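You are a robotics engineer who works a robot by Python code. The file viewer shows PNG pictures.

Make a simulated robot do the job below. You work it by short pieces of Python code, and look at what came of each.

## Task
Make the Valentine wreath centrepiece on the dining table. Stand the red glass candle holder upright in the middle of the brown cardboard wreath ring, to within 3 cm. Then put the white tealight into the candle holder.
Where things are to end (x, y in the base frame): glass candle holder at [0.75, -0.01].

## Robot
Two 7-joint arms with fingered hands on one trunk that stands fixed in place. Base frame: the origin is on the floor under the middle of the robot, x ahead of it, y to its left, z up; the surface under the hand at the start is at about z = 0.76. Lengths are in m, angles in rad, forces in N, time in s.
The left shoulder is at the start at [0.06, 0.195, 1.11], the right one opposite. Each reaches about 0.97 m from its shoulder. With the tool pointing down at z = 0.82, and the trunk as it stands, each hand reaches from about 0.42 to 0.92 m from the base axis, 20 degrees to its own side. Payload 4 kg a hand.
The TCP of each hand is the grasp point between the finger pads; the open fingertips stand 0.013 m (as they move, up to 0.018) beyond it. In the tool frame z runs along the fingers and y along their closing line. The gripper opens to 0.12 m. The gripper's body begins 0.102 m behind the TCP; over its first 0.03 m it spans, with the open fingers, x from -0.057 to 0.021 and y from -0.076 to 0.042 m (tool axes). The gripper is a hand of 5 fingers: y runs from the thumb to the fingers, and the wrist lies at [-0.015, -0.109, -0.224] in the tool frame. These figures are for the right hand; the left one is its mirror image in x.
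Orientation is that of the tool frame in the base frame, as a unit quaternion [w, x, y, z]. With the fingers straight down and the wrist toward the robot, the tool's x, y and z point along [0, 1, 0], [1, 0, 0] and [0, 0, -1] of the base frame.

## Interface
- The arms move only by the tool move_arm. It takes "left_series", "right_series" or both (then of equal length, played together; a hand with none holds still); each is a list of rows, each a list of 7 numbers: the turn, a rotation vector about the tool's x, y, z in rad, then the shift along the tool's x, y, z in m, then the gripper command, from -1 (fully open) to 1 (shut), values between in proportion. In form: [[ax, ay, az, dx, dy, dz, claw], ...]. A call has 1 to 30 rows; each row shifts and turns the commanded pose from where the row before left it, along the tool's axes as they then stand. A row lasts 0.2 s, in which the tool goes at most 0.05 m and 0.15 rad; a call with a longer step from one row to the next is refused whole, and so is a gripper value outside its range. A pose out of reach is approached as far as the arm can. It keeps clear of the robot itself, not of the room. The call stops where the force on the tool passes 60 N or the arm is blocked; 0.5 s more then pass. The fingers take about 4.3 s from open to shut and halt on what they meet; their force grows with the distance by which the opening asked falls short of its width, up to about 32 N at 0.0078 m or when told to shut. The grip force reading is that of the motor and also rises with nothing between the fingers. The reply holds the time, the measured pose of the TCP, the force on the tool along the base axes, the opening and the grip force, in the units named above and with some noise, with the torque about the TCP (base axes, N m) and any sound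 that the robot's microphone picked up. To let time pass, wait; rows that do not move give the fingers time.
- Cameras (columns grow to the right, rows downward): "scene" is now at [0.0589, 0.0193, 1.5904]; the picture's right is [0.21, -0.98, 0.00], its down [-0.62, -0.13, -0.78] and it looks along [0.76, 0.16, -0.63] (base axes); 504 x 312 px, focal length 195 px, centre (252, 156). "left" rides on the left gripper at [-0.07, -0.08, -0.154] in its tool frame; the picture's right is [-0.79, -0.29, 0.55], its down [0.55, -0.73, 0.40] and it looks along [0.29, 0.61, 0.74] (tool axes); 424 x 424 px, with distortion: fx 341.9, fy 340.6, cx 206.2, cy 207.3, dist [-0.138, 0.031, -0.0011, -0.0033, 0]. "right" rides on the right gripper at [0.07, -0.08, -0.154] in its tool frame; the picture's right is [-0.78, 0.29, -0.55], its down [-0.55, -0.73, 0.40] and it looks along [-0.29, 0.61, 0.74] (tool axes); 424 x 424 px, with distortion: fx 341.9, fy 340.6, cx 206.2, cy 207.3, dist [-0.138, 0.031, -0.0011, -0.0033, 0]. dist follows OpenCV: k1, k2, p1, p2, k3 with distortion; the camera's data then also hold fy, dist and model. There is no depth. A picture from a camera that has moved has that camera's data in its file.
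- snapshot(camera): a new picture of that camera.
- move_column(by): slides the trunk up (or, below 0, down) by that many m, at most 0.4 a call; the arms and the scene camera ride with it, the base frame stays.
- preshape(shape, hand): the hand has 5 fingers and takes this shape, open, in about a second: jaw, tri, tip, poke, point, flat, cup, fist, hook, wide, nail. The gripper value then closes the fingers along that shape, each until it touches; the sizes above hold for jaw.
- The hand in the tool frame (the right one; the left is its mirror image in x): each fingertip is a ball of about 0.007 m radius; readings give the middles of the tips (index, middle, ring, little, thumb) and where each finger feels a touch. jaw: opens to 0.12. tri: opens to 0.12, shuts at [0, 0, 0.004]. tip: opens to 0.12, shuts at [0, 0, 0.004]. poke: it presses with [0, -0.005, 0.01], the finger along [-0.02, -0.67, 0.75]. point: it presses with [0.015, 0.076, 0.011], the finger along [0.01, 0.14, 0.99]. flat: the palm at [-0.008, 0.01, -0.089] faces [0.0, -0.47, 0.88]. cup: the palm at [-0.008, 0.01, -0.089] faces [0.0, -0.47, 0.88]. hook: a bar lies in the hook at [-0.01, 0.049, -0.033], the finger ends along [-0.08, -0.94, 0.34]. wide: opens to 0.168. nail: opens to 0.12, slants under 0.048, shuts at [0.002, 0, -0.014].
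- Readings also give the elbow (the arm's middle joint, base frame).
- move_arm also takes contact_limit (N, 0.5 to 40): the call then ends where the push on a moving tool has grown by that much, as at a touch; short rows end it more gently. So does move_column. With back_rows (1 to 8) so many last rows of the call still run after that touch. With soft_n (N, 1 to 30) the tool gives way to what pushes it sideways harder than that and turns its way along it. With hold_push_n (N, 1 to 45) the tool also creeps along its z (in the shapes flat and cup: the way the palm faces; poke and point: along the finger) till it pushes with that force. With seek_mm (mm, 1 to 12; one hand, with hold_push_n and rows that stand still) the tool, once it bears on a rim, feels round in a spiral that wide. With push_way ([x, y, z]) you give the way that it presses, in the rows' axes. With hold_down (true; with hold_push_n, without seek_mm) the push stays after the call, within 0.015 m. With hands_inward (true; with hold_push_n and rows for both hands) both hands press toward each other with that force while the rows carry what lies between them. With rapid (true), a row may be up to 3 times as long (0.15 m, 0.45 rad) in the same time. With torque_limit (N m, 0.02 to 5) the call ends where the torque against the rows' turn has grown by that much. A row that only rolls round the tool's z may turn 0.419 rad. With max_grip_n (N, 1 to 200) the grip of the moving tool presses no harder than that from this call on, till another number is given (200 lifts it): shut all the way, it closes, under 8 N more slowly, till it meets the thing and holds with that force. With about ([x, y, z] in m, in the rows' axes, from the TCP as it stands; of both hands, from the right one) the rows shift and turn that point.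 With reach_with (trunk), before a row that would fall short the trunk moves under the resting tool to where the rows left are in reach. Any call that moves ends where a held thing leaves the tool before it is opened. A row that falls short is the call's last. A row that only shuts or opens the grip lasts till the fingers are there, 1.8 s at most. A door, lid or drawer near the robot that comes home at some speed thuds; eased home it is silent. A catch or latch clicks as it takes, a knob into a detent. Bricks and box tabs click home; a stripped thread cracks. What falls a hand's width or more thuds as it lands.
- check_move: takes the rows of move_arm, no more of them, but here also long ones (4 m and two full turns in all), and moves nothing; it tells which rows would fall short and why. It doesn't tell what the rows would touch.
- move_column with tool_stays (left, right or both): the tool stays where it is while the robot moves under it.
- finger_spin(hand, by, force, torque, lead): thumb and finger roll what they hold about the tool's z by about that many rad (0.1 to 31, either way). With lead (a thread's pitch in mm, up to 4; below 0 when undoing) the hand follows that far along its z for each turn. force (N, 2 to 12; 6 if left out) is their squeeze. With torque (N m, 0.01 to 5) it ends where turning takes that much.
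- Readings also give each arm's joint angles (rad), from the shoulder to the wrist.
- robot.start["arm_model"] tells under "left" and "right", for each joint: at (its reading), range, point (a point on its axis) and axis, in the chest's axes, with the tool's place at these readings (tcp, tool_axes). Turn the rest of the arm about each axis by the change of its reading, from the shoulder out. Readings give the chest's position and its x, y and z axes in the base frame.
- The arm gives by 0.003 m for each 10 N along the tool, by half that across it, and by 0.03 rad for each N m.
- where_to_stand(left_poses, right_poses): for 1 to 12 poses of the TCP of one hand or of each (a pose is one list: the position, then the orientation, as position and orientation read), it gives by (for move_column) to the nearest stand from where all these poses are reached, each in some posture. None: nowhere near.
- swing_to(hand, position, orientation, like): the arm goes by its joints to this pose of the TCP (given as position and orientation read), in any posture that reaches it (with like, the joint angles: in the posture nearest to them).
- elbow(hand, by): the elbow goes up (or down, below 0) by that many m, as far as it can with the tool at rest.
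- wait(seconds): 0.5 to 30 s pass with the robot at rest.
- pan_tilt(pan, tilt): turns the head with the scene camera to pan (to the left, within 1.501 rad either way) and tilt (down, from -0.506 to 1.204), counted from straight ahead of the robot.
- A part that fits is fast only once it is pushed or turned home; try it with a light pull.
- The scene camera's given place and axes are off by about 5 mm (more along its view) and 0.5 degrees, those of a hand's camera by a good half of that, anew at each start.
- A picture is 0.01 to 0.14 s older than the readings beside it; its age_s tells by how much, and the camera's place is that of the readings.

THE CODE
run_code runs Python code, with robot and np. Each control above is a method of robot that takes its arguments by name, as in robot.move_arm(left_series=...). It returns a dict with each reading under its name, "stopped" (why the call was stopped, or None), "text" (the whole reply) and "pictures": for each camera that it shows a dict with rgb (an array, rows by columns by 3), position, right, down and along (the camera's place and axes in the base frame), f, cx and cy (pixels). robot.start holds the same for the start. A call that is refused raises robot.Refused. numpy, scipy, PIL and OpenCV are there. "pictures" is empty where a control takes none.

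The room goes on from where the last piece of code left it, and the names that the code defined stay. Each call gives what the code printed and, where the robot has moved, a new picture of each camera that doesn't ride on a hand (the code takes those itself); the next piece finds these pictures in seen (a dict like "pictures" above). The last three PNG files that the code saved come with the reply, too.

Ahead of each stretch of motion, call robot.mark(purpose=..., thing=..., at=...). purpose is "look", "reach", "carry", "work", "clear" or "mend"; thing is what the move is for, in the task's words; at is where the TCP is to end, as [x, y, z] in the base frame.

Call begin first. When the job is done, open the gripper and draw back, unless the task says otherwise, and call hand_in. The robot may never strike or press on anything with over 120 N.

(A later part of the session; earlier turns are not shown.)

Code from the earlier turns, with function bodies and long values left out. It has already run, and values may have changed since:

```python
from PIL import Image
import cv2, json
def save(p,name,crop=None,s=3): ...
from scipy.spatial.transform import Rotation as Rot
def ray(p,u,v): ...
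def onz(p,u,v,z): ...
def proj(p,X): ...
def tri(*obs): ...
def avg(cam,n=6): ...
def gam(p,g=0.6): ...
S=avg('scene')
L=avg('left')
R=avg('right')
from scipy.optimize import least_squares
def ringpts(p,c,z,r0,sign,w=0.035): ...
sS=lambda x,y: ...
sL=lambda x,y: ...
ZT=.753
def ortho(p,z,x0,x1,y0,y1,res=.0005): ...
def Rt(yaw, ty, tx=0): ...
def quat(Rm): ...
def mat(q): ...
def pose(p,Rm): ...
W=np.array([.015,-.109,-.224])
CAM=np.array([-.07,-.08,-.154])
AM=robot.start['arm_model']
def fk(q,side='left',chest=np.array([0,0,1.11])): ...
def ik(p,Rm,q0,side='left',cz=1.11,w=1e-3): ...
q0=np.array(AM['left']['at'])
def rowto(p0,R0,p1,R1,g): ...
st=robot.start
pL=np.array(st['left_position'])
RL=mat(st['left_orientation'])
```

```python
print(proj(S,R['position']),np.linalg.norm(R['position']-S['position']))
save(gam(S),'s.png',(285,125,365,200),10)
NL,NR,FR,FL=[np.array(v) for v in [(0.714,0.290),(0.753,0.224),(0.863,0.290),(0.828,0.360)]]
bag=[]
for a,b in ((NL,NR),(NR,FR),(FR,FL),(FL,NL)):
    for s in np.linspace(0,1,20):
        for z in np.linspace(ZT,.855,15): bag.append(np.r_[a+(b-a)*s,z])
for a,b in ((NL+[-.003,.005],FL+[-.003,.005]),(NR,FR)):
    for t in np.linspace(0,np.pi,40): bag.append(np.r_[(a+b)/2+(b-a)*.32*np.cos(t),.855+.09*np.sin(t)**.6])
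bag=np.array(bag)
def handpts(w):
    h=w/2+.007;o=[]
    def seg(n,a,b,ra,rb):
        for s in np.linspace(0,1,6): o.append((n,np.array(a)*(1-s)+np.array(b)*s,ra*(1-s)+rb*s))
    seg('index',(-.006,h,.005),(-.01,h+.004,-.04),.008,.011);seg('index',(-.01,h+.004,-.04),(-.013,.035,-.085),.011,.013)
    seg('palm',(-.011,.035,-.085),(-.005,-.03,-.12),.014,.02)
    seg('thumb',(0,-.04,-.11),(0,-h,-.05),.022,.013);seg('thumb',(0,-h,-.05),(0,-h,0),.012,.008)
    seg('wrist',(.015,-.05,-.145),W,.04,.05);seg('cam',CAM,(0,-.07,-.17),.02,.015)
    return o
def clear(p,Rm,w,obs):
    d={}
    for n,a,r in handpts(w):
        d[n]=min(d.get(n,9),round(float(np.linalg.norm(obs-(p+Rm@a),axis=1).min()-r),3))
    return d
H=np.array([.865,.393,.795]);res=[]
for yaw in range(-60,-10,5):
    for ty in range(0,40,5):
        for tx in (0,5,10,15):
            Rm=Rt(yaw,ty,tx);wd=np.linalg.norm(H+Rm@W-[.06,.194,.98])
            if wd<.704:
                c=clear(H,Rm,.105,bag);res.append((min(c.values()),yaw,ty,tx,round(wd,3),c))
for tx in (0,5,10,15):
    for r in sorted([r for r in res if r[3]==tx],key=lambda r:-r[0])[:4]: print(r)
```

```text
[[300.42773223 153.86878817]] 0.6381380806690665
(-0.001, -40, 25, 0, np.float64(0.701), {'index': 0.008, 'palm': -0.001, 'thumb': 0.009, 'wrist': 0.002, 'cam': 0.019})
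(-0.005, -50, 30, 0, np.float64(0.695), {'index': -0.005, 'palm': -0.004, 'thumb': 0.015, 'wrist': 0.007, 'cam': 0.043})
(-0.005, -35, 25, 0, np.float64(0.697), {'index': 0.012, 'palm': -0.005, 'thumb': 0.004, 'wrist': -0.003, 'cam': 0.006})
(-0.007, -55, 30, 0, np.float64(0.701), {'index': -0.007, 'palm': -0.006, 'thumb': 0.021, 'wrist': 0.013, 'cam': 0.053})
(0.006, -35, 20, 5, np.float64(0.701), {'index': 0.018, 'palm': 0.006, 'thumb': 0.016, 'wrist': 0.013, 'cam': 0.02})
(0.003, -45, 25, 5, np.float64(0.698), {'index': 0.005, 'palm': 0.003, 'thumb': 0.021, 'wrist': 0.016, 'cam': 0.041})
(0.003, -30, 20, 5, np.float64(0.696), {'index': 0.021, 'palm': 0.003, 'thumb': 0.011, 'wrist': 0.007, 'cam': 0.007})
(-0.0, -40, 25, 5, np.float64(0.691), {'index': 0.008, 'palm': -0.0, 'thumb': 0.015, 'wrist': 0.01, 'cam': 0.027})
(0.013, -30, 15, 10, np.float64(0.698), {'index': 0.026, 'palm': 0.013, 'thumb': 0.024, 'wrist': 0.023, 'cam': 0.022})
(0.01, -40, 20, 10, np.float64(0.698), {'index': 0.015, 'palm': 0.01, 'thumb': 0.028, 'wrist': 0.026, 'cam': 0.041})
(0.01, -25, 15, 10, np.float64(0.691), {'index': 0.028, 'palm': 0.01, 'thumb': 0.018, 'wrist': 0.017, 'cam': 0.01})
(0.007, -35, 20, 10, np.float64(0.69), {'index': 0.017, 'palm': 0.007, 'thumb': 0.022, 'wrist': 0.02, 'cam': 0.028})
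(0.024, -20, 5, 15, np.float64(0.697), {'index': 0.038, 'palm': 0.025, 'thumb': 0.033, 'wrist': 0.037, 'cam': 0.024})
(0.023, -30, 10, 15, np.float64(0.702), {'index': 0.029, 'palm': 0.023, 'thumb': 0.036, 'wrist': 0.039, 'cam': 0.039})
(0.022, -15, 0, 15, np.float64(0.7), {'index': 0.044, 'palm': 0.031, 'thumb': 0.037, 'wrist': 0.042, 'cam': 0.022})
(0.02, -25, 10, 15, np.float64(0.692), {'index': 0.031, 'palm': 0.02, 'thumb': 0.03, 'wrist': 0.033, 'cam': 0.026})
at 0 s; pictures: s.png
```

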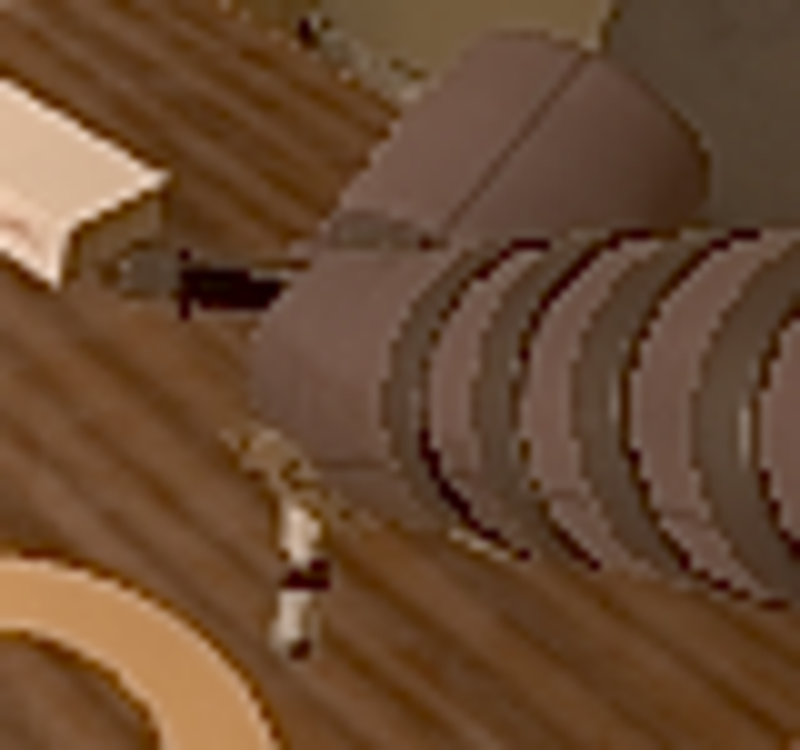

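```python
from scipy.interpolate import CubicSpline, PchipInterpolator
last=robot.start
def cur(side='left'): return np.array(last[side+'_position']),mat(last[side+'_orientation'])
def path(p0,R0,wps,n,ease=True):
    P=np.array([p0]+[w[0] for w in wps]);Rs=[R0]+[w[1] for w in wps]
    rv=np.array([Rot.from_matrix(r@R0.T).as_rotvec() for r in Rs])
    d=np.r_[0,np.cumsum(np.linalg.norm(np.diff(P,axis=0),axis=1)+.1*np.linalg.norm(np.diff(rv,axis=0),axis=1)+1e-6)];d/=d[-1]
    t=np.linspace(0,1,n+1);s=(.7*(1-np.cos(np.pi*t))/2+.3*t) if ease else t
    PP=PchipInterpolator(d,P)(s);RR=[Rot.from_rotvec(v).as_matrix()@R0 for v in PchipInterpolator(d,rv)(s)]
    return PP,RR
def rows(side,wps,n,g0,g1=None,ease=True):
    p0,R0=cur(side);PP,RR=path(p0,R0,wps,n,ease)
    gs=np.linspace(g0,g0 if g1 is None else g1,n+1)[1:]
    return [rowto(PP[i],RR[i],PP[i+1],RR[i+1],gs[i]) for i in range(n)]
def G(w): return float(1-2*w/.12)
def show(r,keys=('position','orientation','contact_force','gripper_width','finger_force','fingertips','joint angles','elbow')):
    global last
    last=r;print('stopped:',r['stopped'],'t',r['time_s'],'chest',r.get('chest position'))
    for k in keys: print(' ',k,r.get('left_'+k))
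    for k in r:
        if k not in robot.start: print(' ',k,r[k])
for o in [(-30,8,17),(-28,5,19),(-25,5,18),(-32,10,17),(-25,0,21)]:
    print(o,np.linalg.norm(H+Rt(*o)@W-[.06,.194,.98]).round(3),clear(H,Rt(*o),.105,bag))
RH=Rt(-28,6,18)
PRE=H+[-.04,.008,.115+.13]
l=rows('left',[(PRE,RH)],14,-1)
RPARK=np.array([.63,-.32,1.10])
r_=rows('right',[(RPARK,Rt(35,0))],14,-1)
print(np.abs(np.array(l)).max(0))
print(robot.check_move(left_series=l,right_series=r_)['text'])
```

```text
(-30, 8, 17) 0.704 {'index': 0.03, 'palm': 0.027, 'thumb': 0.041, 'wrist': 0.046, 'cam': 0.046}
(-28, 5, 19) 0.704 {'index': 0.033, 'palm': 0.029, 'thumb': 0.045, 'wrist': 0.052, 'cam': 0.05}
(-25, 5, 18) 0.7 {'index': 0.034, 'palm': 0.029, 'thumb': 0.041, 'wrist': 0.047, 'cam': 0.041}
(-32, 10, 17) 0.702 {'index': 0.028, 'palm': 0.024, 'thumb': 0.04, 'wrist': 0.044, 'cam': 0.048}
(-25, 0, 21) 0.708 {'index': 0.038, 'palm': 0.034, 'thumb': 0.05, 'wrist': 0.06, 'cam': 0.056}
[0.03331548 0.00257875 0.04631387 0.01508229 0.03062351 0.01289343
 1.        ]
every row is in reach
left fingertips at the last pose, as now bent (base frame): [[0.881, 0.365, 1.058], [0.888, 0.381, 1.059], [0.895, 0.396, 1.066], [0.896, 0.41, 1.085], [0.77, 0.431, 1.019]]
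right fingertips at the last pose, as now bent (base frame): [[0.68, -0.277, 1.096], [0.689, -0.291, 1.096], [0.7, -0.305, 1.101], [0.709, -0.316, 1.119], [0.573, -0.359, 1.099]]
at 0 s; pictures: scene
```

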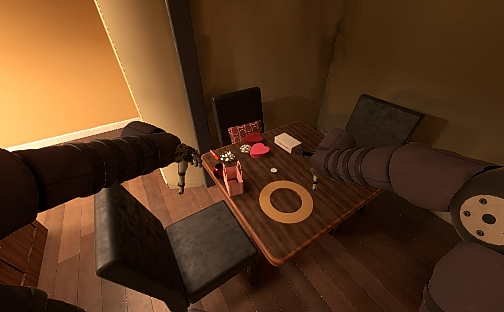

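```python
robot.mark(purpose='reach',thing='red glass candle holder',at=[.865,.393,.795])
show(robot.preshape(shape='tri',hand='left'))
l=rows('left',[(PRE,RH)],14,-1,G(.112))
l=[r[:6]+[G(.112)] for r in l]
r_=rows('right',[(RPARK,Rt(35,0))],14,-1)
show(robot.move_arm(left_series=l,right_series=r_))
print(last['text'])
L2=avg('left');R2=avg('right')
save(gam(L2),'l.png',None,2.3);save(gam(R2),'r.png',None,2)
```

```text
stopped: None t 0.9 chest [0.0008, -0.0009, 1.1098]
  position [0.4854, 0.3305, 1.1108]
  orientation [-0.001, 0.708, 0.707, -0.001]
  contact_force [1.1, -0.1, -0.7]
  gripper_width 0.1198
  finger_force 0.0
  fingertips [[-0.0099, 0.0666, 0.0048], [0.0084, 0.0671, 0.0052], [0.0235, -0.0112, -0.0608], [0.0388, -0.012, -0.0662], [0.0, -0.0665, 0.0017]]
  joint angles [0.215, -0.192, 0.171, 2.204, -0.485, 0.496, 0.202]
  elbow [0.0319, 0.3045, 1.4451]
stopped: None t 5.2 chest [0.0025, -0.0003, 1.1088]
  position [0.8269, 0.4002, 1.0425]
  orientation [0.106, 0.84, 0.517, 0.125]
  contact_force [0.0, 0.2, -0.8]
  gripper_width 0.1088
  finger_force 0.1
  fingertips [[-0.0089, 0.0629, 0.0044], [0.0084, 0.0625, 0.0053], [0.024, -0.0099, -0.0664], [0.0372, -0.0119, -0.0737], [0.0001, -0.0643, 0.0029]]
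  joint angles [0.487, 0.841, 0.531, 0.88, -0.126, 0.651, -0.895]
  elbow [0.3181, 0.3749, 1.2694]
  left joints allow a turn about the tool's z of [0.349, -2.094]
  right joints allow a turn about the tool's z of [3.142, -1.396]
time_s: 5.2
left_position: [0.8269, 0.4002, 1.0425]
left_orientation: [0.106, 0.84, 0.517, 0.125]
left_contact_force: [0.0, 0.2, -0.8]
left_moment: [-0.02, -0.03, -0.01]
left_gripper_width: 0.1088
left_finger_force: 0.1
left_shape: tri
left_fingertips: [[-0.0089, 0.0629, 0.0044], [0.0084, 0.0625, 0.0053], [0.024, -0.0099, -0.0664], [0.0372, -0.0119, -0.0737], [0.0001, -0.0643, 0.0029]]
left_joint angles: [0.487, 0.841, 0.531, 0.88, -0.126, 0.651, -0.895]
left_elbow: [0.3181, 0.3749, 1.2694]
right_position: [0.6289, -0.3199, 1.099]
right_orientation: [0.002, 0.462, 0.887, 0.002]
right_contact_force: [0.3, -0.4, -0.1]
right_moment: [0.05, 0.01, 0.03]
right_gripper_width: 0.1196
right_finger_force: 0.2
right_shape: jaw
right_fingertips: [[0.0061, 0.0673, 0.0055], [-0.0107, 0.0666, 0.0059], [-0.0285, 0.0681, 0.0006], [-0.0423, 0.0693, -0.018], [0.0005, -0.067, 0.0024]]
right_joint angles: [0.347, 0.302, 0.307, 1.529, 0.002, 0.805, -0.782]
right_elbow: [0.1947, -0.3393, 1.4014]
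left joints allow a turn about the tool's z of: [0.349, -2.094]
right joints allow a turn about the tool's z of: [3.142, -1.396]
trunk travel left (down, up): [-0.532, 0.058]
chest position: [0.0025, -0.0003, 1.1088]
chest axes: [[1.0, 0.0, -0.0025], [0.0, 1.0, -0.0002], [0.0025, 0.0002, 1.0]]
head pan, tilt: [0.209, 0.679]
at 5 s; pictures: scene, l.png, r.png
```

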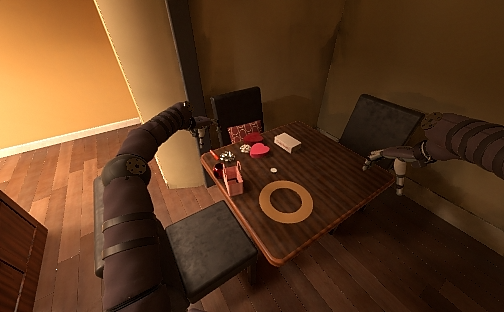

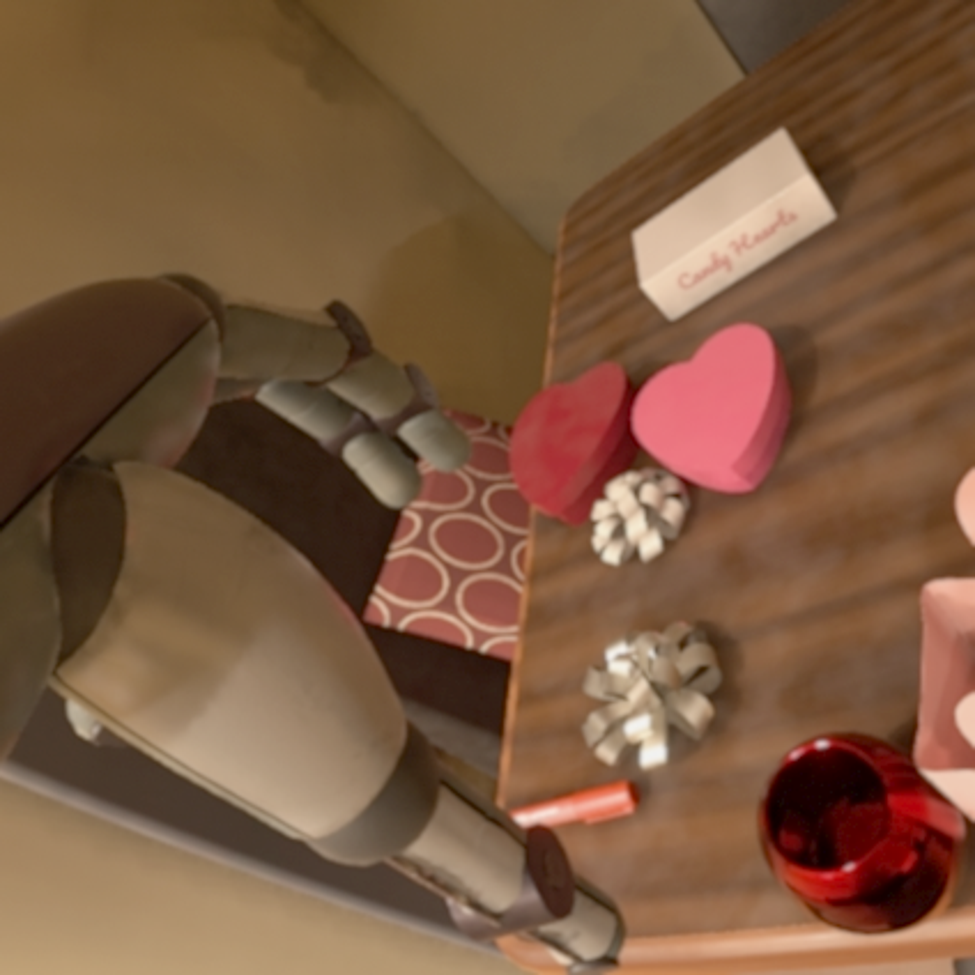

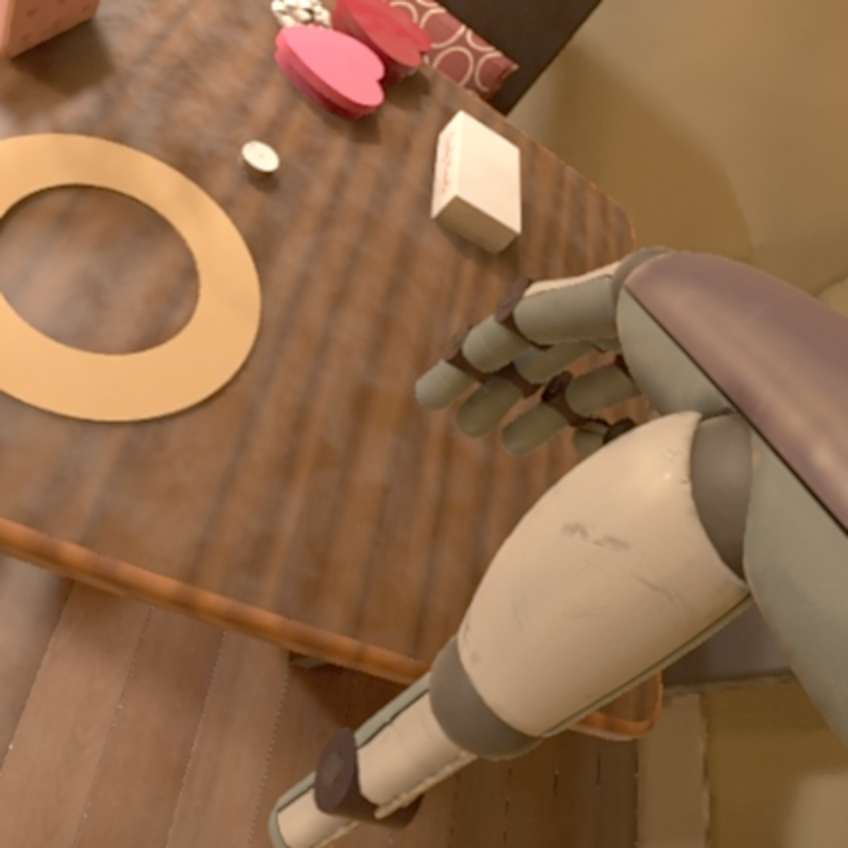

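```python
s2=lambda x,y:(L2,x/2.3-.5,y/2.3-.5)
print('mouth',tri(s2(826,805),sL(220,418)))
print('FL top',tri(s2(914,765),sL(318,395)))
print('FR top',tri(s2(925,582),sL(460,178)))
print('pen',tri(s2(632,798),sL(80,383)))
print('tea',tri((R,73.3,101.2),(R2,129.8,78),(L,331,53)))
save(gam(L2,.45),'l.png',(320,305,424,415),9)
save(gam(R2,.8),'r.png',(110,60,150,100),20)
```

```text
mouth (array([0.84543089, 0.38752375, 0.84741879]), [array([0. , 0.6]), array([ 0.1, -0.3])])
FL top (array([0.82217097, 0.35586034, 0.85396219]), [array([0.1, 0.9]), array([ 0.2, -0.4])])
FR top (array([0.86135329, 0.28859407, 0.85325248]), [array([0.4, 1.4]), array([ 0.1, -0.8])])
pen (array([0.98650093, 0.45524114, 0.77176084]), [array([-0. ,  0.5]), array([ 0.2, -0.3])])
tea (array([0.95338391, 0.07937364, 0.77124566]), [array([-0.5, -2.1]), array([0.7, 0.1]), array([1.7, 0.9])])
at 5 s; pictures: l.png, r.png
```

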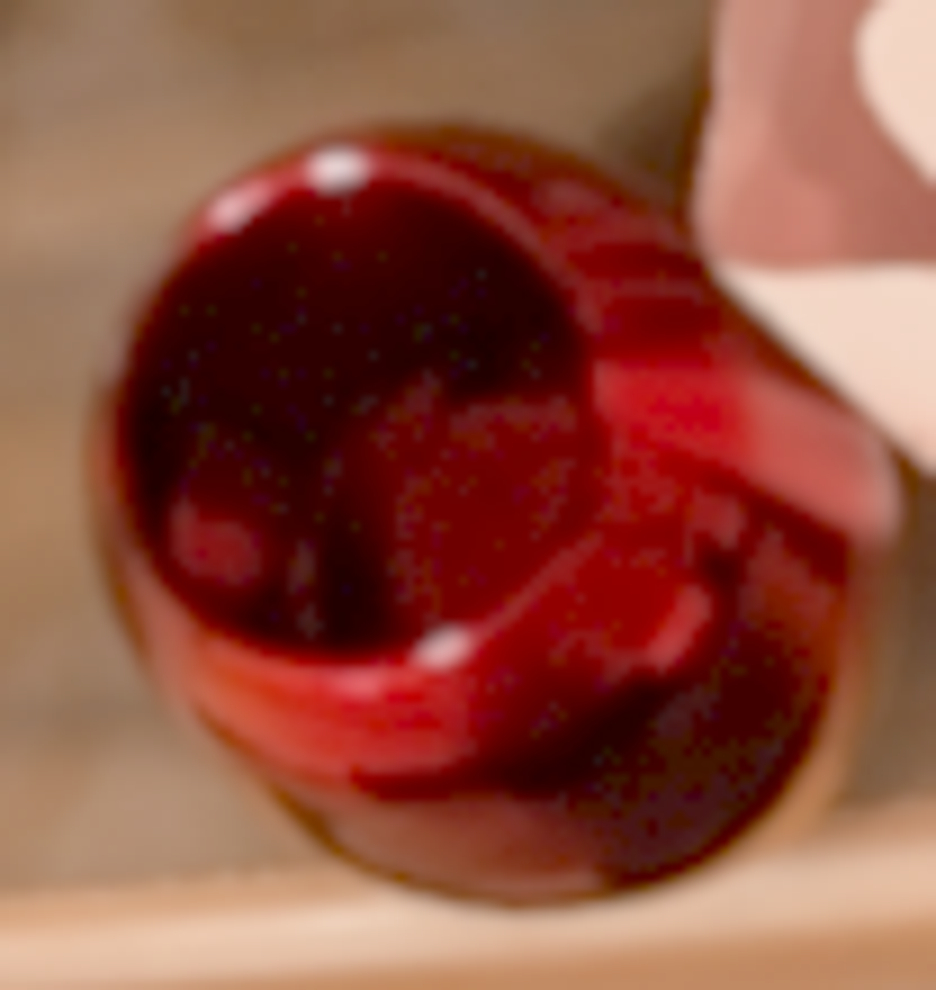

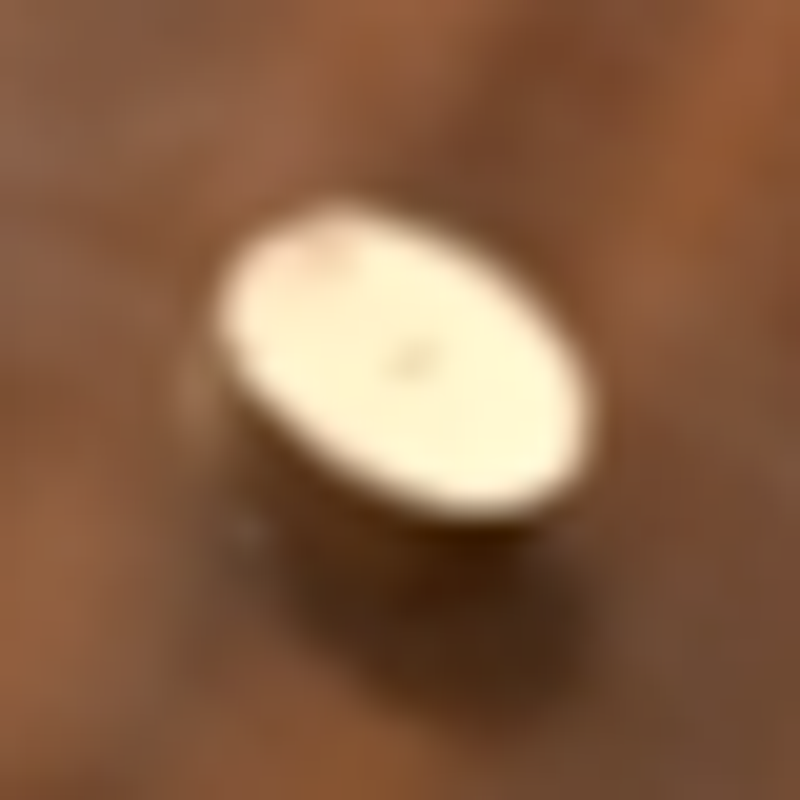

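```python
from scipy.spatial import ConvexHull
c2=lambda pts:np.array([(320+x/9-.5,305+y/9-.5) for x,y in pts])
c1=lambda pts:np.array([(188+x/15-.5,140+y/15-.5) for x,y in pts])
sil2=c2([(85,450),(110,340),(180,225),(280,145),(420,118),(560,148),(670,210),(880,620),(850,770),(760,855),(650,895),(520,910),(390,880),(280,810),(170,700),(105,570)])
rim2=c2([(340,168),(228,213),(125,350),(120,480),(200,620),(350,675),(442,648),(570,550),(605,400),(550,255),(460,190)])
sil1=c1([(105,370),(160,235),(290,115),(440,110),(125,520),(215,650),(350,755),(500,790),(660,750),(760,630)])
def prof(x):
    cx,cy,zt,rt,rm,zm,rb=x
    z=np.linspace(ZT+.002,zt,25)
    r=np.where(z>zm,rm-(rm-rt)*((z-zm)/(zt-zm))**2,rm-(rm-rb)*((z-zm)/(ZT+.002-zm))**2)
    return z,r
def surf(x):
    z,r=prof(x);a=np.linspace(0,2*np.pi,60)
    return np.concatenate([np.stack([x[0]+ri*np.cos(a),x[1]+ri*np.sin(a),a*0+zi],1) for zi,ri in zip(z,r)])
def sd(p,P,pts):
    h=ConvexHull(proj(p,P)).equations
    return (pts@h[:,:2].T+h[:,2]).max(1)
def f(x):
    P=surf(x)
    rr=[(np.linalg.norm(onz(L2,*uv,x[2])[:2]-x[:2])-(x[3]-.0015))*1000 for uv in rim2]
    return np.r_[sd(L2,P,sil2),sd(L,P,sil1),rr,(x[5]-.80)*100]
r=least_squares(f,[.846,.388,.845,.026,.037,.8,.025],x_scale=.01,diff_step=1e-3)
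print(r.x.round(4),r.fun.round(1));HX=r.x
print(np.array([onz(L2,*uv,HX[2]) for uv in rim2]).round(4))
```

```text
[0.8488 0.388  0.8425 0.0284 0.041  0.8001 0.0185] [ 1.1  0.3  0.6  2.   1.6  0.  -1.5 -1.4  1.7  1.1 -0.3 -0.2 -0.3 -0.7
  0.1  0.7 -0.3 -0.8 -0.3 -0.7  0.5 -0.3 -0.3  0.1  0.1 -0.8 -0.5 -0.6
 -0.4 -0.9 -0.6 -0.  -0.5  1.   0.4 -0.3 -0.9  0. ]
[[0.8655 0.3675 0.8425]
 [0.8734 0.3786 0.8425]
 [0.8737 0.3974 0.8425]
 [0.8648 0.4086 0.8425]
 [0.8479 0.4143 0.8425]
 [0.8316 0.4086 0.8425]
 [0.8257 0.4008 0.8425]
 [0.8211 0.3856 0.8425]
 [0.8269 0.3717 0.8425]
 [0.8404 0.3628 0.8425]
 [0.8526 0.3623 0.8425]]
at 5 s; pictures: none, as the robot has not moved
```

```python
pc,Rc=cur()
def totool(p,pc,Rc):
    q=dict(p);q['position']=Rc.T@(p['position']-pc)
    for k in('right','down','along'): q[k]=Rc.T@p[k]
    return q
LT=totool(L2,pc,Rc);print({k:LT[k] for k in('position','right','down','along')})
def onx(p,u,v,x):
    d=ray(p,u,v);return p['position']+d*(x-p['position'][0])/d[0]
print((proj(LT,np.array(last['left_fingertips']))+.5)*2.3)
J=[onx(LT,u/2.3-.5,v/2.3-.5,x) for u,v,x in [(175,335,-.012),(338,348,-.011),(402,408,-.01),(445,443,-.009)]]
print(np.round(J,4),np.linalg.norm(np.diff(J,axis=0),axis=1))
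S2=avg('scene')
save(gam(S2,.45),'s.png',(165,95,245,185),10)
print((proj(S2,pc+np.array(last['left_fingertips'])@Rc.T)+.5-[165,95])*10)
H=np.array([.849,.388,.803])
bag[:,0]-=.003
for o in [(-28,6,18),(-30,5,15),(-32,5,15),(-30,0,17),(-35,8,15),(-30,8,12),(-25,0,15)]:
    q,e=ik(H,Rt(*o),np.array(last['left_joint angles']),cz=.979);pts=fk(q,chest=np.array([0,0,.979]))
    fe=pts[2][5]-.065*pts[3][5]
    print(o,np.linalg.norm(H+Rt(*o)@W-[.06,.194,.98]).round(3),clear(H,Rt(*o),.108,bag),q.round(2),fe.round(3),np.linalg.norm(bag-fe,axis=1).min().round(3))
```

```text
{'position': array([-0.06927876, -0.08279384, -0.15482821]), 'right': array([-0.78546252, -0.29043933,  0.5466124 ]), 'down': array([ 0.54937593, -0.73406907,  0.3992658 ]), 'along': array([0.28512993, 0.61385144, 0.73608928])}
[[465.90545711 442.23279386]
 [421.59637934 477.77481186]
 [214.88012555 663.48746705]
 [134.38357527 697.61845924]
 [607.95827606 919.46003716]]
[[-0.012   0.0184 -0.1023]
 [-0.011   0.0557 -0.054 ]
 [-0.01    0.0526 -0.0304]
 [-0.009   0.0535 -0.0104]] [0.0609994  0.02379313 0.02005447]
[[550.54017048 357.30691795]
 [526.72432374 345.43642805]
 [363.1396361  331.56905115]
 [336.5531234  313.11120376]
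 [364.79621513 514.81147734]]
(-28, 6, 18) 0.687 {'index': 0.029, 'palm': 0.02, 'thumb': 0.041, 'wrist': 0.048, 'cam': 0.047} [ 0.49  1.06  0.56  0.78 -0.15  0.56 -0.98] [0.703 0.412 1.023] 0.129
(-30, 5, 15) 0.7 {'index': 0.03, 'palm': 0.023, 'thumb': 0.041, 'wrist': 0.048, 'cam': 0.048} [ 0.45  1.12  0.57  0.63 -0.21  0.71 -0.97] [0.715 0.414 1.03 ] 0.13
(-32, 5, 15) 0.705 {'index': 0.029, 'palm': 0.024, 'thumb': 0.043, 'wrist': 0.05, 'cam': 0.052} [ 0.45  1.16  0.61  0.56 -0.23  0.77 -1.01] [0.718 0.42  1.032] 0.134
(-30, 0, 17) 0.712 {'index': 0.034, 'palm': 0.031, 'thumb': 0.051, 'wrist': 0.059, 'cam': 0.06} [ 0.45  1.24  0.75  0.39 -0.3   0.89 -0.99] [0.72  0.439 1.029] 0.144
(-35, 8, 15) 0.702 {'index': 0.025, 'palm': 0.019, 'thumb': 0.042, 'wrist': 0.048, 'cam': 0.055} [ 0.46  1.14  0.61  0.6  -0.22  0.74 -1.07] [0.716 0.418 1.031] 0.133
(-30, 8, 12) 0.697 {'index': 0.028, 'palm': 0.017, 'thumb': 0.034, 'wrist': 0.038, 'cam': 0.037} [ 0.41  1.1   0.49  0.68 -0.24  0.67 -0.92] [0.717 0.395 1.032] 0.119
(-25, 0, 15) 0.704 {'index': 0.036, 'palm': 0.029, 'thumb': 0.044, 'wrist': 0.052, 'cam': 0.045} [ 0.44  1.15  0.57  0.56 -0.21  0.75 -0.88] [0.718 0.42  1.03 ] 0.132
at 5 s; pictures: s.png
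```

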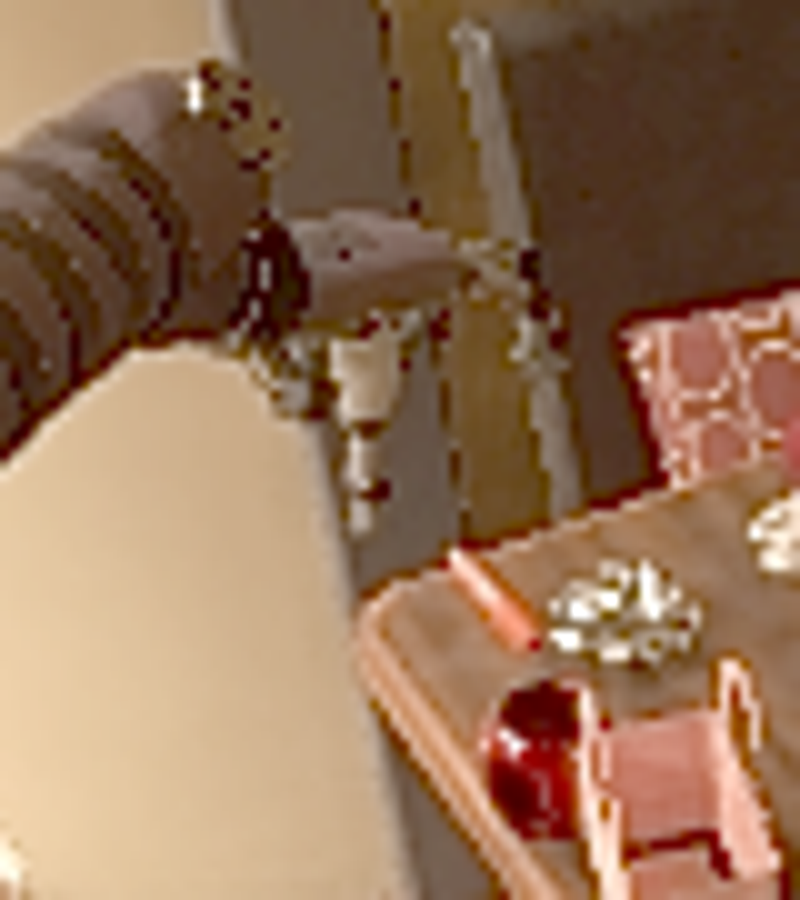

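```python
r=robot.snapshot(camera='left');print(r['text'])
last=r
pc,Rc=cur();LT=totool(r['pictures']['left'],pc,Rc);print(LT['position'])
def overlay(p,pts,name,crop=(0,0,424,424),s=2.3,g=.6,rad=None):
    im=np.array(Image.fromarray(gam(p,g)['rgb']).crop(crop).resize((int((crop[2]-crop[0])*s),int((crop[3]-crop[1])*s)),Image.BICUBIC))
    pts=np.atleast_2d(pts)
    for i,(X,uv) in enumerate(zip(pts,proj(p,pts))):
        if not np.all(np.abs(uv)<3000): continue
        c=tuple(int(v) for v in (uv+.5-crop[:2])*s)
        rr=1 if rad is None or i>=len(rad) else int(rad[i]*p['f']*s/((X-p['position'])@p['along']))
        cv2.circle(im,c,max(rr,1),(0,255,0),1)
    Image.fromarray(im).save(name)
overlay(LT,np.array(last['left_fingertips']),'l.png',rad=[.007]*5)
```

```text
taken
Traceback (most recent call last):
  File "code13", line 4, in <module>
    pc,Rc=cur();LT=totool(r['pictures']['left'],pc,Rc);print(LT['position'])
          ~~~^^
  File "code8", line 4, in cur
    def cur(side='left'): return np.array(last[side+'_position']),mat(last[side+'_orientation'])
                                          ~~~~^^^^^^^^^^^^^^^^^^
KeyError: 'left_position'
at 5 s; pictures: none, as the robot has not moved
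```

```python
def overlay(p,pts,name,crop=(0,0,424,424),s=2.3,g=.6,rad=None):
    im=np.array(Image.fromarray(gam(p,g)['rgb']).crop(crop).resize((int((crop[2]-crop[0])*s),int((crop[3]-crop[1])*s)),Image.BICUBIC))
    pts=np.atleast_2d(pts)
    for i,(X,uv) in enumerate(zip(pts,proj(p,pts))):
        if not np.all(np.abs(uv)<3000): continue
        c=tuple(int(v) for v in (uv+.5-np.array(crop[:2]))*s)
        rr=1 if rad is None or i>=len(rad) else int(rad[i]*p['f']*s/((X-p['position'])@p['along']))
        cv2.circle(im,c,max(rr,1),(0,255,0),1)
    Image.fromarray(im).save(name)
LT0=totool(L,pL,RL)
def axes(p): return np.stack([p['right'],p['down'],p['along']],1)
def toolpose(p):
    Rm=Rot.from_matrix(axes(p)@axes(LT0).T).as_matrix();return p['position']-Rm@CAM,Rm
print(LT0['position'],toolpose(L2)[0],quat(toolpose(L2)[1]),quat(RH))
robot.mark(purpose='reach',thing='red glass candle holder',at=[.849,.388,.803])
show(robot.move_column(by=-.13))
L3=avg('left');print(toolpose(L3)[0])
pc,Rc=cur()
def circ(c,r,n=24):
    a=np.linspace(0,2*np.pi,n,endpoint=False);return np.array(c)+np.stack([r*np.cos(a),r*np.sin(a),0*a],1)
overlay(L3,np.r_[pc+np.array(last['left_fingertips'])@Rc.T,circ(HX[:3],.027),circ([*HX[:2],.8],.041)],'l.png',rad=[.007]*5)
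```

```text
[-0.06991147 -0.07903431 -0.15307705] [0.82449326 0.40181127 1.04231276] [np.float64(0.10596819752216698), np.float64(0.8406370719685505), np.float64(0.5163771037429459), np.float64(0.1243170988886563)] [np.float64(0.10728359250647536), np.float64(0.8412372009823343), np.float64(0.5150177048194646), np.float64(0.12476764879087412)]
stopped: None t 7.5 chest [0.0012, 0.0006, 0.9796]
  position [0.8254, 0.401, 0.9125]
  orientation [0.107, 0.841, 0.516, 0.125]
  contact_force [0.1, -0.1, -0.6]
  gripper_width 0.1088
  finger_force 0.0
  fingertips [[-0.0089, 0.0629, 0.0044], [0.0084, 0.0625, 0.0053], [0.024, -0.0099, -0.0664], [0.0372, -0.0119, -0.0737], [0.0001, -0.0643, 0.0029]]
  joint angles [0.496, 0.843, 0.552, 0.881, -0.147, 0.651, -0.885]
  elbow [0.3207, 0.3778, 1.1383]
[0.82524642 0.40169495 0.91204457]
at 8 s; pictures: scene, l.png
```

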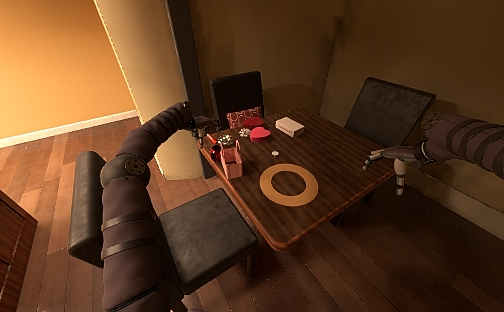

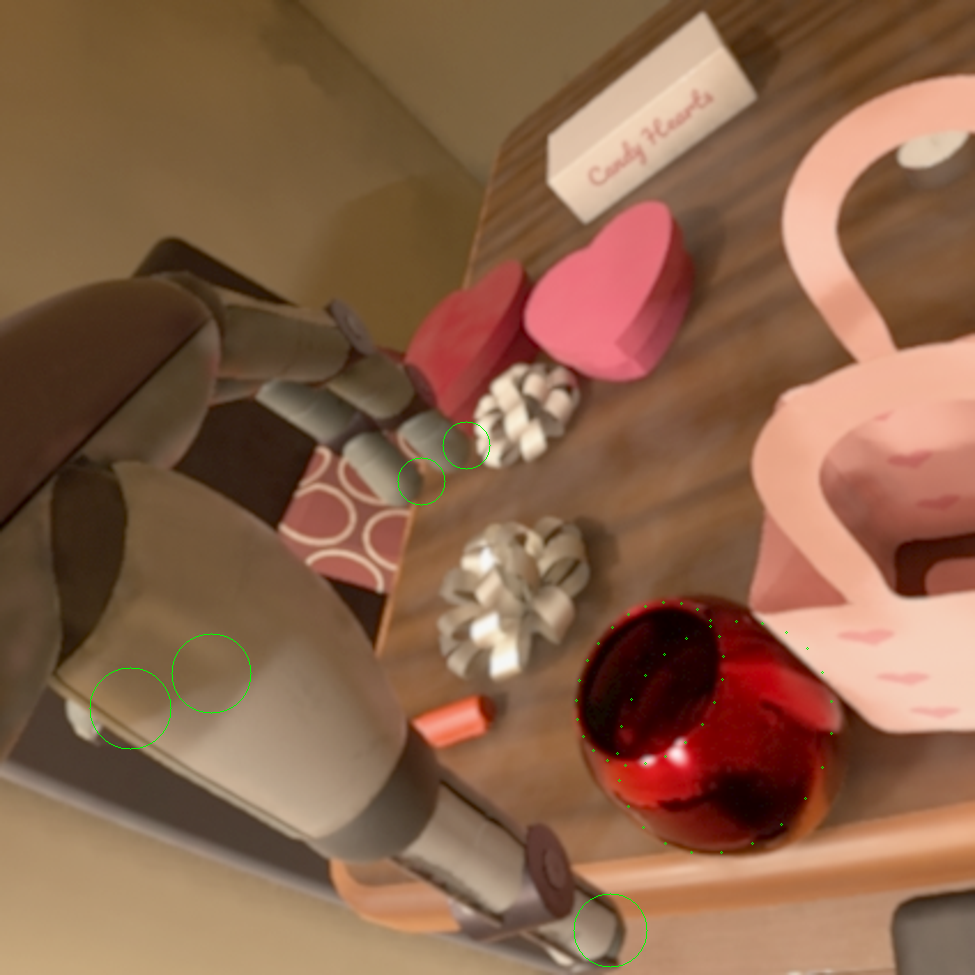

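```python
s3=lambda x,y:(L3,x/2.3-.5,y/2.3-.5)
print('FL top',tri(s2(914,765),sL(318,395),s3(751,608)))
print('FL bottom',tri(sL(455,548),s3(890,727)))
print('mouth',tri(s2(826,805),sL(220,418),s3(650,682)))
a=np.array([.707,.289]);b=np.array([.822,.356]);nv=np.array([-(b-a)[1],(b-a)[0],0]);nv/=np.linalg.norm(nv)
def onpl(p,u,v,off=0):
    d=ray(p,u,v);return p['position']+d*((np.r_[a,0]-p['position'])@nv+off)/(d@nv)
h3=[(850,600),(790,545),(755,480),(765,420),(820,380),(900,352),(970,336)]
h1=[(375,420),(310,350),(280,300),(310,285),(400,315),(500,390),(590,495)]
for off in (0,.005,-.005):
    P=np.array([onpl(*s3(*h),off) for h in h3]);print(off,P.round(3).tolist(),((proj(L,P)+.5-[170,90])*6).round().tolist())
hl=np.array([onpl(*s3(*h)) for h in h3]+[[.822,.356,.854],[.84,.325,.854],[.861,.289,.854]])
for o in [(-30,5,15),(-28,3,16),(-25,0,17)]:
    Rm=Rt(*o);T=np.array([.848,.387,.797])-Rm[:,0]*.006
    print(o,T.round(4),np.linalg.norm(T+Rm@W-[.06,.194,.98]).round(3));print(((hl-T)@Rm).round(3))
```

```text
FL top (array([0.82129966, 0.35540206, 0.85525002]), [array([0.7, 0.5]), array([ 0.2, -0.7]), array([-0.6,  1.1])])
FL bottom (array([0.80724896, 0.35558188, 0.78185009]), [array([ 0.1, -1. ]), array([0.8, 2.4])])
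mouth (array([0.84594284, 0.38768788, 0.8456586 ]), [array([0.3, 1. ]), array([0.5, 0. ]), array([-1.6, -1.1])])
0 [[0.796, 0.341, 0.856], [0.798, 0.342, 0.884], [0.794, 0.34, 0.91], [0.784, 0.334, 0.927], [0.772, 0.327, 0.933], [0.76, 0.32, 0.934], [0.75, 0.314, 0.933]] [[388.0, 416.0], [330.0, 361.0], [293.0, 314.0], [289.0, 288.0], [314.0, 287.0], [353.0, 298.0], [387.0, 310.0]]
0.005 [[0.79, 0.343, 0.865], [0.792, 0.344, 0.892], [0.788, 0.342, 0.916], [0.778, 0.336, 0.932], [0.767, 0.33, 0.938], [0.755, 0.323, 0.939], [0.747, 0.318, 0.938]] [[373.0, 419.0], [317.0, 366.0], [281.0, 321.0], [276.0, 297.0], [300.0, 296.0], [338.0, 306.0], [370.0, 318.0]]
-0.005 [[0.802, 0.339, 0.847], [0.805, 0.34, 0.877], [0.8, 0.337, 0.904], [0.79, 0.331, 0.922], [0.777, 0.324, 0.928], [0.764, 0.316, 0.929], [0.754, 0.311, 0.928]] [[402.0, 413.0], [343.0, 356.0], [305.0, 307.0], [301.0, 280.0], [328.0, 279.0], [369.0, 290.0], [404.0, 302.0]]
(-30, 5, 15) [0.8451 0.3818 0.7965] 0.694
[[-0.054 -0.006 -0.069]
 [-0.05   0.003 -0.095]
 [-0.052  0.007 -0.121]
 [-0.06   0.006 -0.139]
 [-0.072  0.001 -0.148]
 [-0.084 -0.006 -0.152]
 [-0.093 -0.011 -0.153]
 [-0.029  0.008 -0.06 ]
 [-0.047  0.038 -0.054]
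 [-0.069  0.073 -0.046]]
(-28, 3, 16) [0.8453 0.3817 0.7967] 0.694
[[-0.056 -0.007 -0.067]
 [-0.052  0.002 -0.094]
 [-0.055  0.007 -0.119]
 [-0.064  0.005 -0.137]
 [-0.075  0.    -0.146]
 [-0.087 -0.007 -0.15 ]
 [-0.096 -0.013 -0.151]
 [-0.031  0.008 -0.059]
 [-0.05   0.037 -0.052]
 [-0.072  0.071 -0.043]]
(-25, 0, 17) [0.8455 0.3816 0.797 ] 0.694
[[-0.058 -0.009 -0.065]
 [-0.056  0.001 -0.091]
 [-0.06   0.005 -0.117]
 [-0.069  0.004 -0.134]
 [-0.081 -0.002 -0.143]
 [-0.092 -0.009 -0.146]
 [-0.101 -0.015 -0.147]
 [-0.033  0.007 -0.058]
 [-0.054  0.035 -0.049]
 [-0.077  0.068 -0.039]]
at 8 s; pictures: none, as the robot has not moved
```

```python
RG=Rt(-27,2,15);TG=np.array([.8455,.382,.797])
robot.mark(purpose='reach',thing='red glass candle holder',at=TG.tolist())
last=robot.preshape(shape='jaw',hand='left')
l=rows('left',[(np.array([.839,.386,.866]),RG),(TG,RG)],10,-1,G(.106))
c=robot.check_move(left_series=l)['text'];print(c)
if c.startswith('every'):
    show(robot.move_arm(left_series=l))
    L4=avg('left');pc,Rc=cur()
    overlay(L4,np.r_[pc+np.array(last['left_fingertips'])@Rc.T,circ(HX[:3],.027),circ([*HX[:2],.8],.041)],'l.png',rad=[.007]*5)
```

```text
every row is in reach
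left fingertips at the last pose, as now bent (base frame): [[0.902, 0.347, 0.81], [0.91, 0.362, 0.81], [0.909, 0.38, 0.813], [0.912, 0.398, 0.825], [0.789, 0.411, 0.778]]
stopped: None t 10.9 chest [0.0014, 0.0006, 0.9796]
  position [0.8458, 0.3832, 0.798]
  orientation [0.103, 0.845, 0.518, 0.083]
  contact_force [0.9, 0.4, 0.5]
  gripper_width 0.1059
  finger_force 0.1
  fingertips [[-0.0064, 0.0598, 0.0051], [0.0106, 0.0597, 0.0044], [0.0269, 0.0613, 0.0002], [0.043, 0.0628, -0.0144], [0.0, -0.0613, 0.0045]]
  joint angles [0.471, 1.087, 0.559, 0.712, -0.187, 0.663, -0.915]
  elbow [0.3616, 0.3666, 1.0613]
  left joints allow a turn about the tool's z of [0.175, -1.92]
at 11 s; pictures: scene, l.png
```

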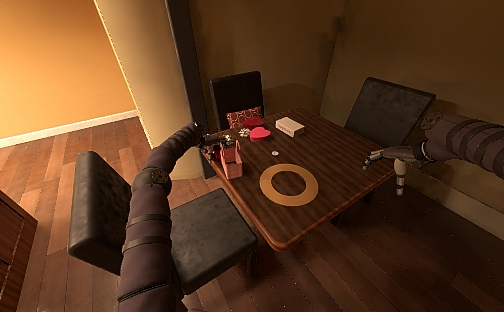

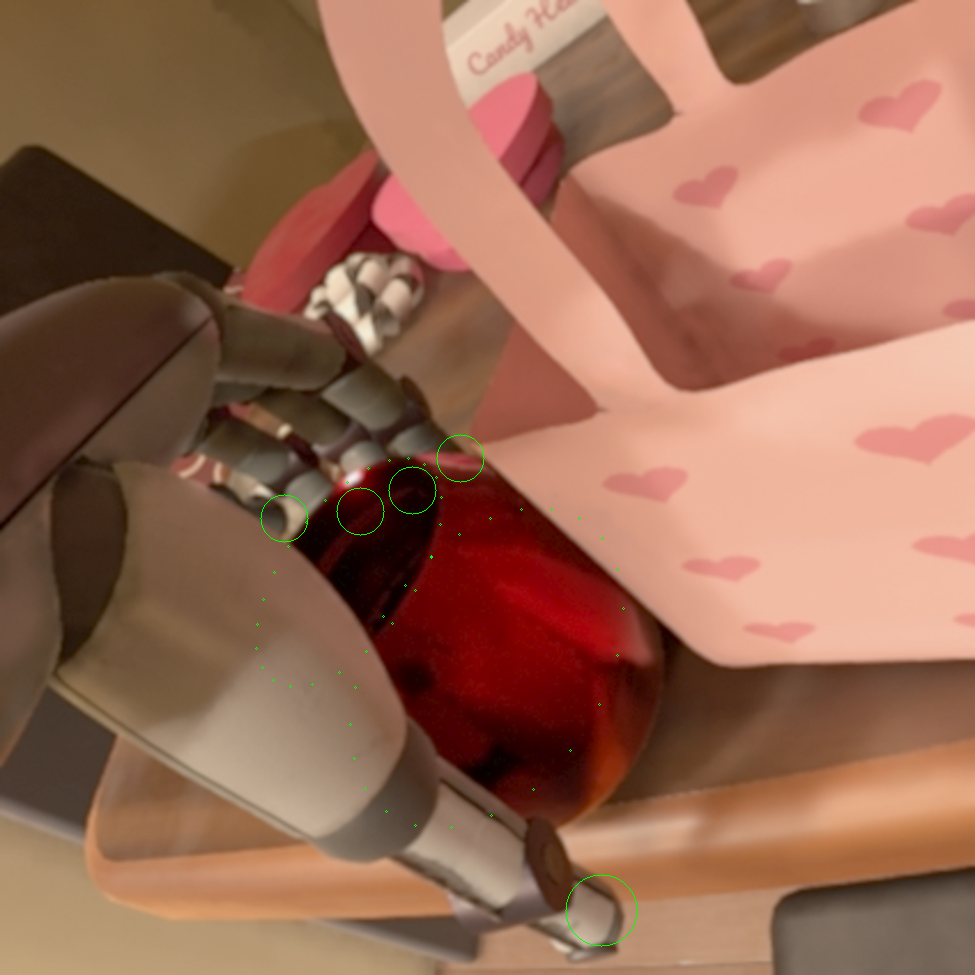

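```python
show(robot.move_arm(left_series=[[0,0,0,0,0,0,1]],max_grip_n=14))
print(last['left_moment'])
L5=avg('left');pc,Rc=cur()
print((pc+np.array(last['left_fingertips'])@Rc.T).round(4))
overlay(L5,np.r_[pc+np.array(last['left_fingertips'])@Rc.T,circ(HX[:3],.027),circ([*HX[:2],.8],.041)],'l.png',rad=[.007]*5)
```

```text
stopped: None t 12.9 chest [0.0013, 0.0006, 0.9796]
  position [0.8459, 0.3831, 0.7979]
  orientation [0.103, 0.845, 0.518, 0.082]
  contact_force [-0.7, 0.3, 0.1]
  gripper_width 0.0757
  finger_force 14.2
  fingertips [[-0.0066, 0.0445, 0.0046], [0.0116, 0.0451, 0.0053], [0.0279, 0.0398, 0.0006], [0.0421, 0.0419, -0.0145], [-0.0009, -0.0443, 0.0039]]
  joint angles [0.469, 1.087, 0.557, 0.709, -0.188, 0.665, -0.913]
  elbow [0.3604, 0.3649, 1.0605]
  left_mean force [-0.17, -0.3, 0.1]
  left_touch [[-0.0047, 0.0415, 0.0031], [0.0103, 0.0408, 0.0032], [0.0249, 0.0344, 0.0001], None, [0.0005, -0.0395, 0.0037]]
  right_mean force [0.09, 0.2, 0.07]
  left joints allow a turn about the tool's z of [0.175, -1.92]
[-0.03, 0.01, 0.02]
[[0.8823 0.3571 0.8048]
 [0.8911 0.373  0.8048]
 [0.8928 0.3904 0.8085]
 [0.8973 0.4035 0.8241]
 [0.8084 0.4015 0.7826]]
at 13 s; pictures: scene, l.png
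```

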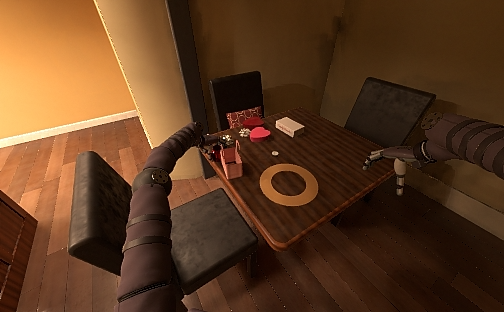

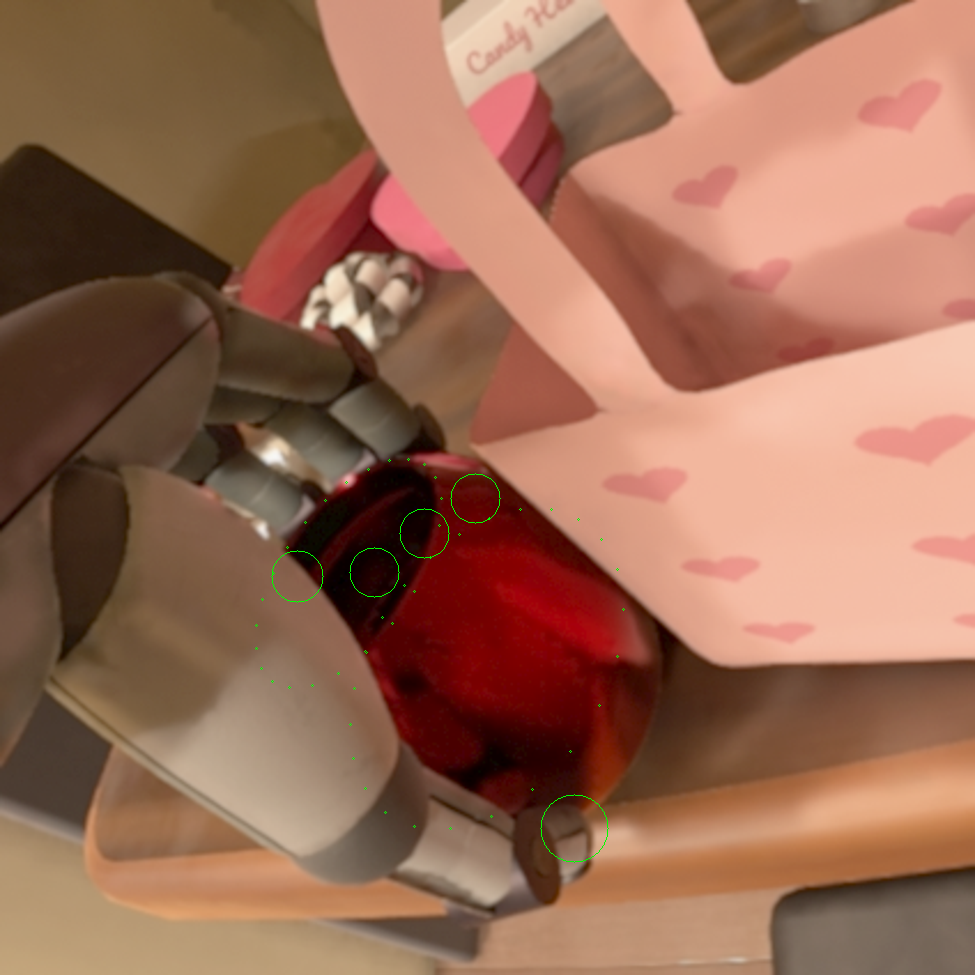

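```python
PG,RGm=cur()
def yawR(d,Rm): return Rot.from_euler('z',d,degrees=True).as_matrix()@Rm
RP=yawR(-25,RGm)
TP=np.array([.747,-.014,.798])
wps=[(np.array([.843,.396,.86]),RGm),(np.array([.830,.400,.94]),RGm),(np.array([.805,.36,1.025]),yawR(-2,RGm)),(np.array([.775,.20,1.03]),yawR(-12,RGm)),(np.array([.752,.04,.94]),yawR(-22,RGm)),(TP+[0,0,.03],RP)]
l=rows('left',wps,28,1)
print(np.linalg.norm(np.array(l)[:,3:6],axis=1).round(3))
c=robot.check_move(left_series=l)['text'];print(c)
if c.startswith('every'):
    robot.mark(purpose='carry',thing='red glass candle holder',at=TP.tolist())
    show(robot.move_arm(left_series=l))
    L6=avg('left');R6=avg('right');pc,Rc=cur()
    mv=lambda P:(P-PG)@RGm@Rc.T+pc
    M=mv(np.r_[circ(HX[:3],.027),circ([*HX[:2],.8],.041),circ([*HX[:2],ZT],.02)])
    overlay(L6,M,'l.png');overlay(R6,M,'r.png',(0,0,200,200),5)
```

```text
[0.01  0.013 0.016 0.019 0.023 0.026 0.028 0.031 0.038 0.033 0.023 0.03
 0.036 0.038 0.036 0.033 0.034 0.035 0.034 0.031 0.027 0.023 0.023 0.022
 0.02  0.017 0.014 0.01 ]
every row is in reach
left fingertips at the last pose, as now bent (base frame): [[0.772, -0.054, 0.834], [0.785, -0.044, 0.834], [0.795, -0.029, 0.838], [0.804, -0.019, 0.854], [0.723, 0.018, 0.811]]
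stopped: None t 19.1 chest [0.0023, -0.0014, 0.9796]
  position [0.7498, -0.0169, 0.8271]
  orientation [0.116, 0.936, 0.328, 0.059]
  contact_force [-1.2, 0.7, -2.5]
  gripper_width 0.0734
  finger_force 14.2
  fingertips [[-0.0055, 0.0418, 0.0051], [0.0116, 0.0451, 0.0053], [0.0276, 0.041, 0.0002], [0.0421, 0.0419, -0.0145], [-0.0009, -0.0443, 0.0039]]
  joint angles [0.024, 0.876, 0.433, 1.414, -0.209, 0.278, -0.677]
  elbow [0.3545, 0.2557, 1.1712]
  left_touch [[-0.0034, 0.0382, 0.0044], [0.0099, 0.0407, 0.0041], [0.0247, 0.0364, 0.0005], None, [0.0012, -0.0397, 0.0045]]
  left joints allow a turn about the tool's z of [1.047, -2.618]
at 19 s; pictures: scene, l.png, r.png
```

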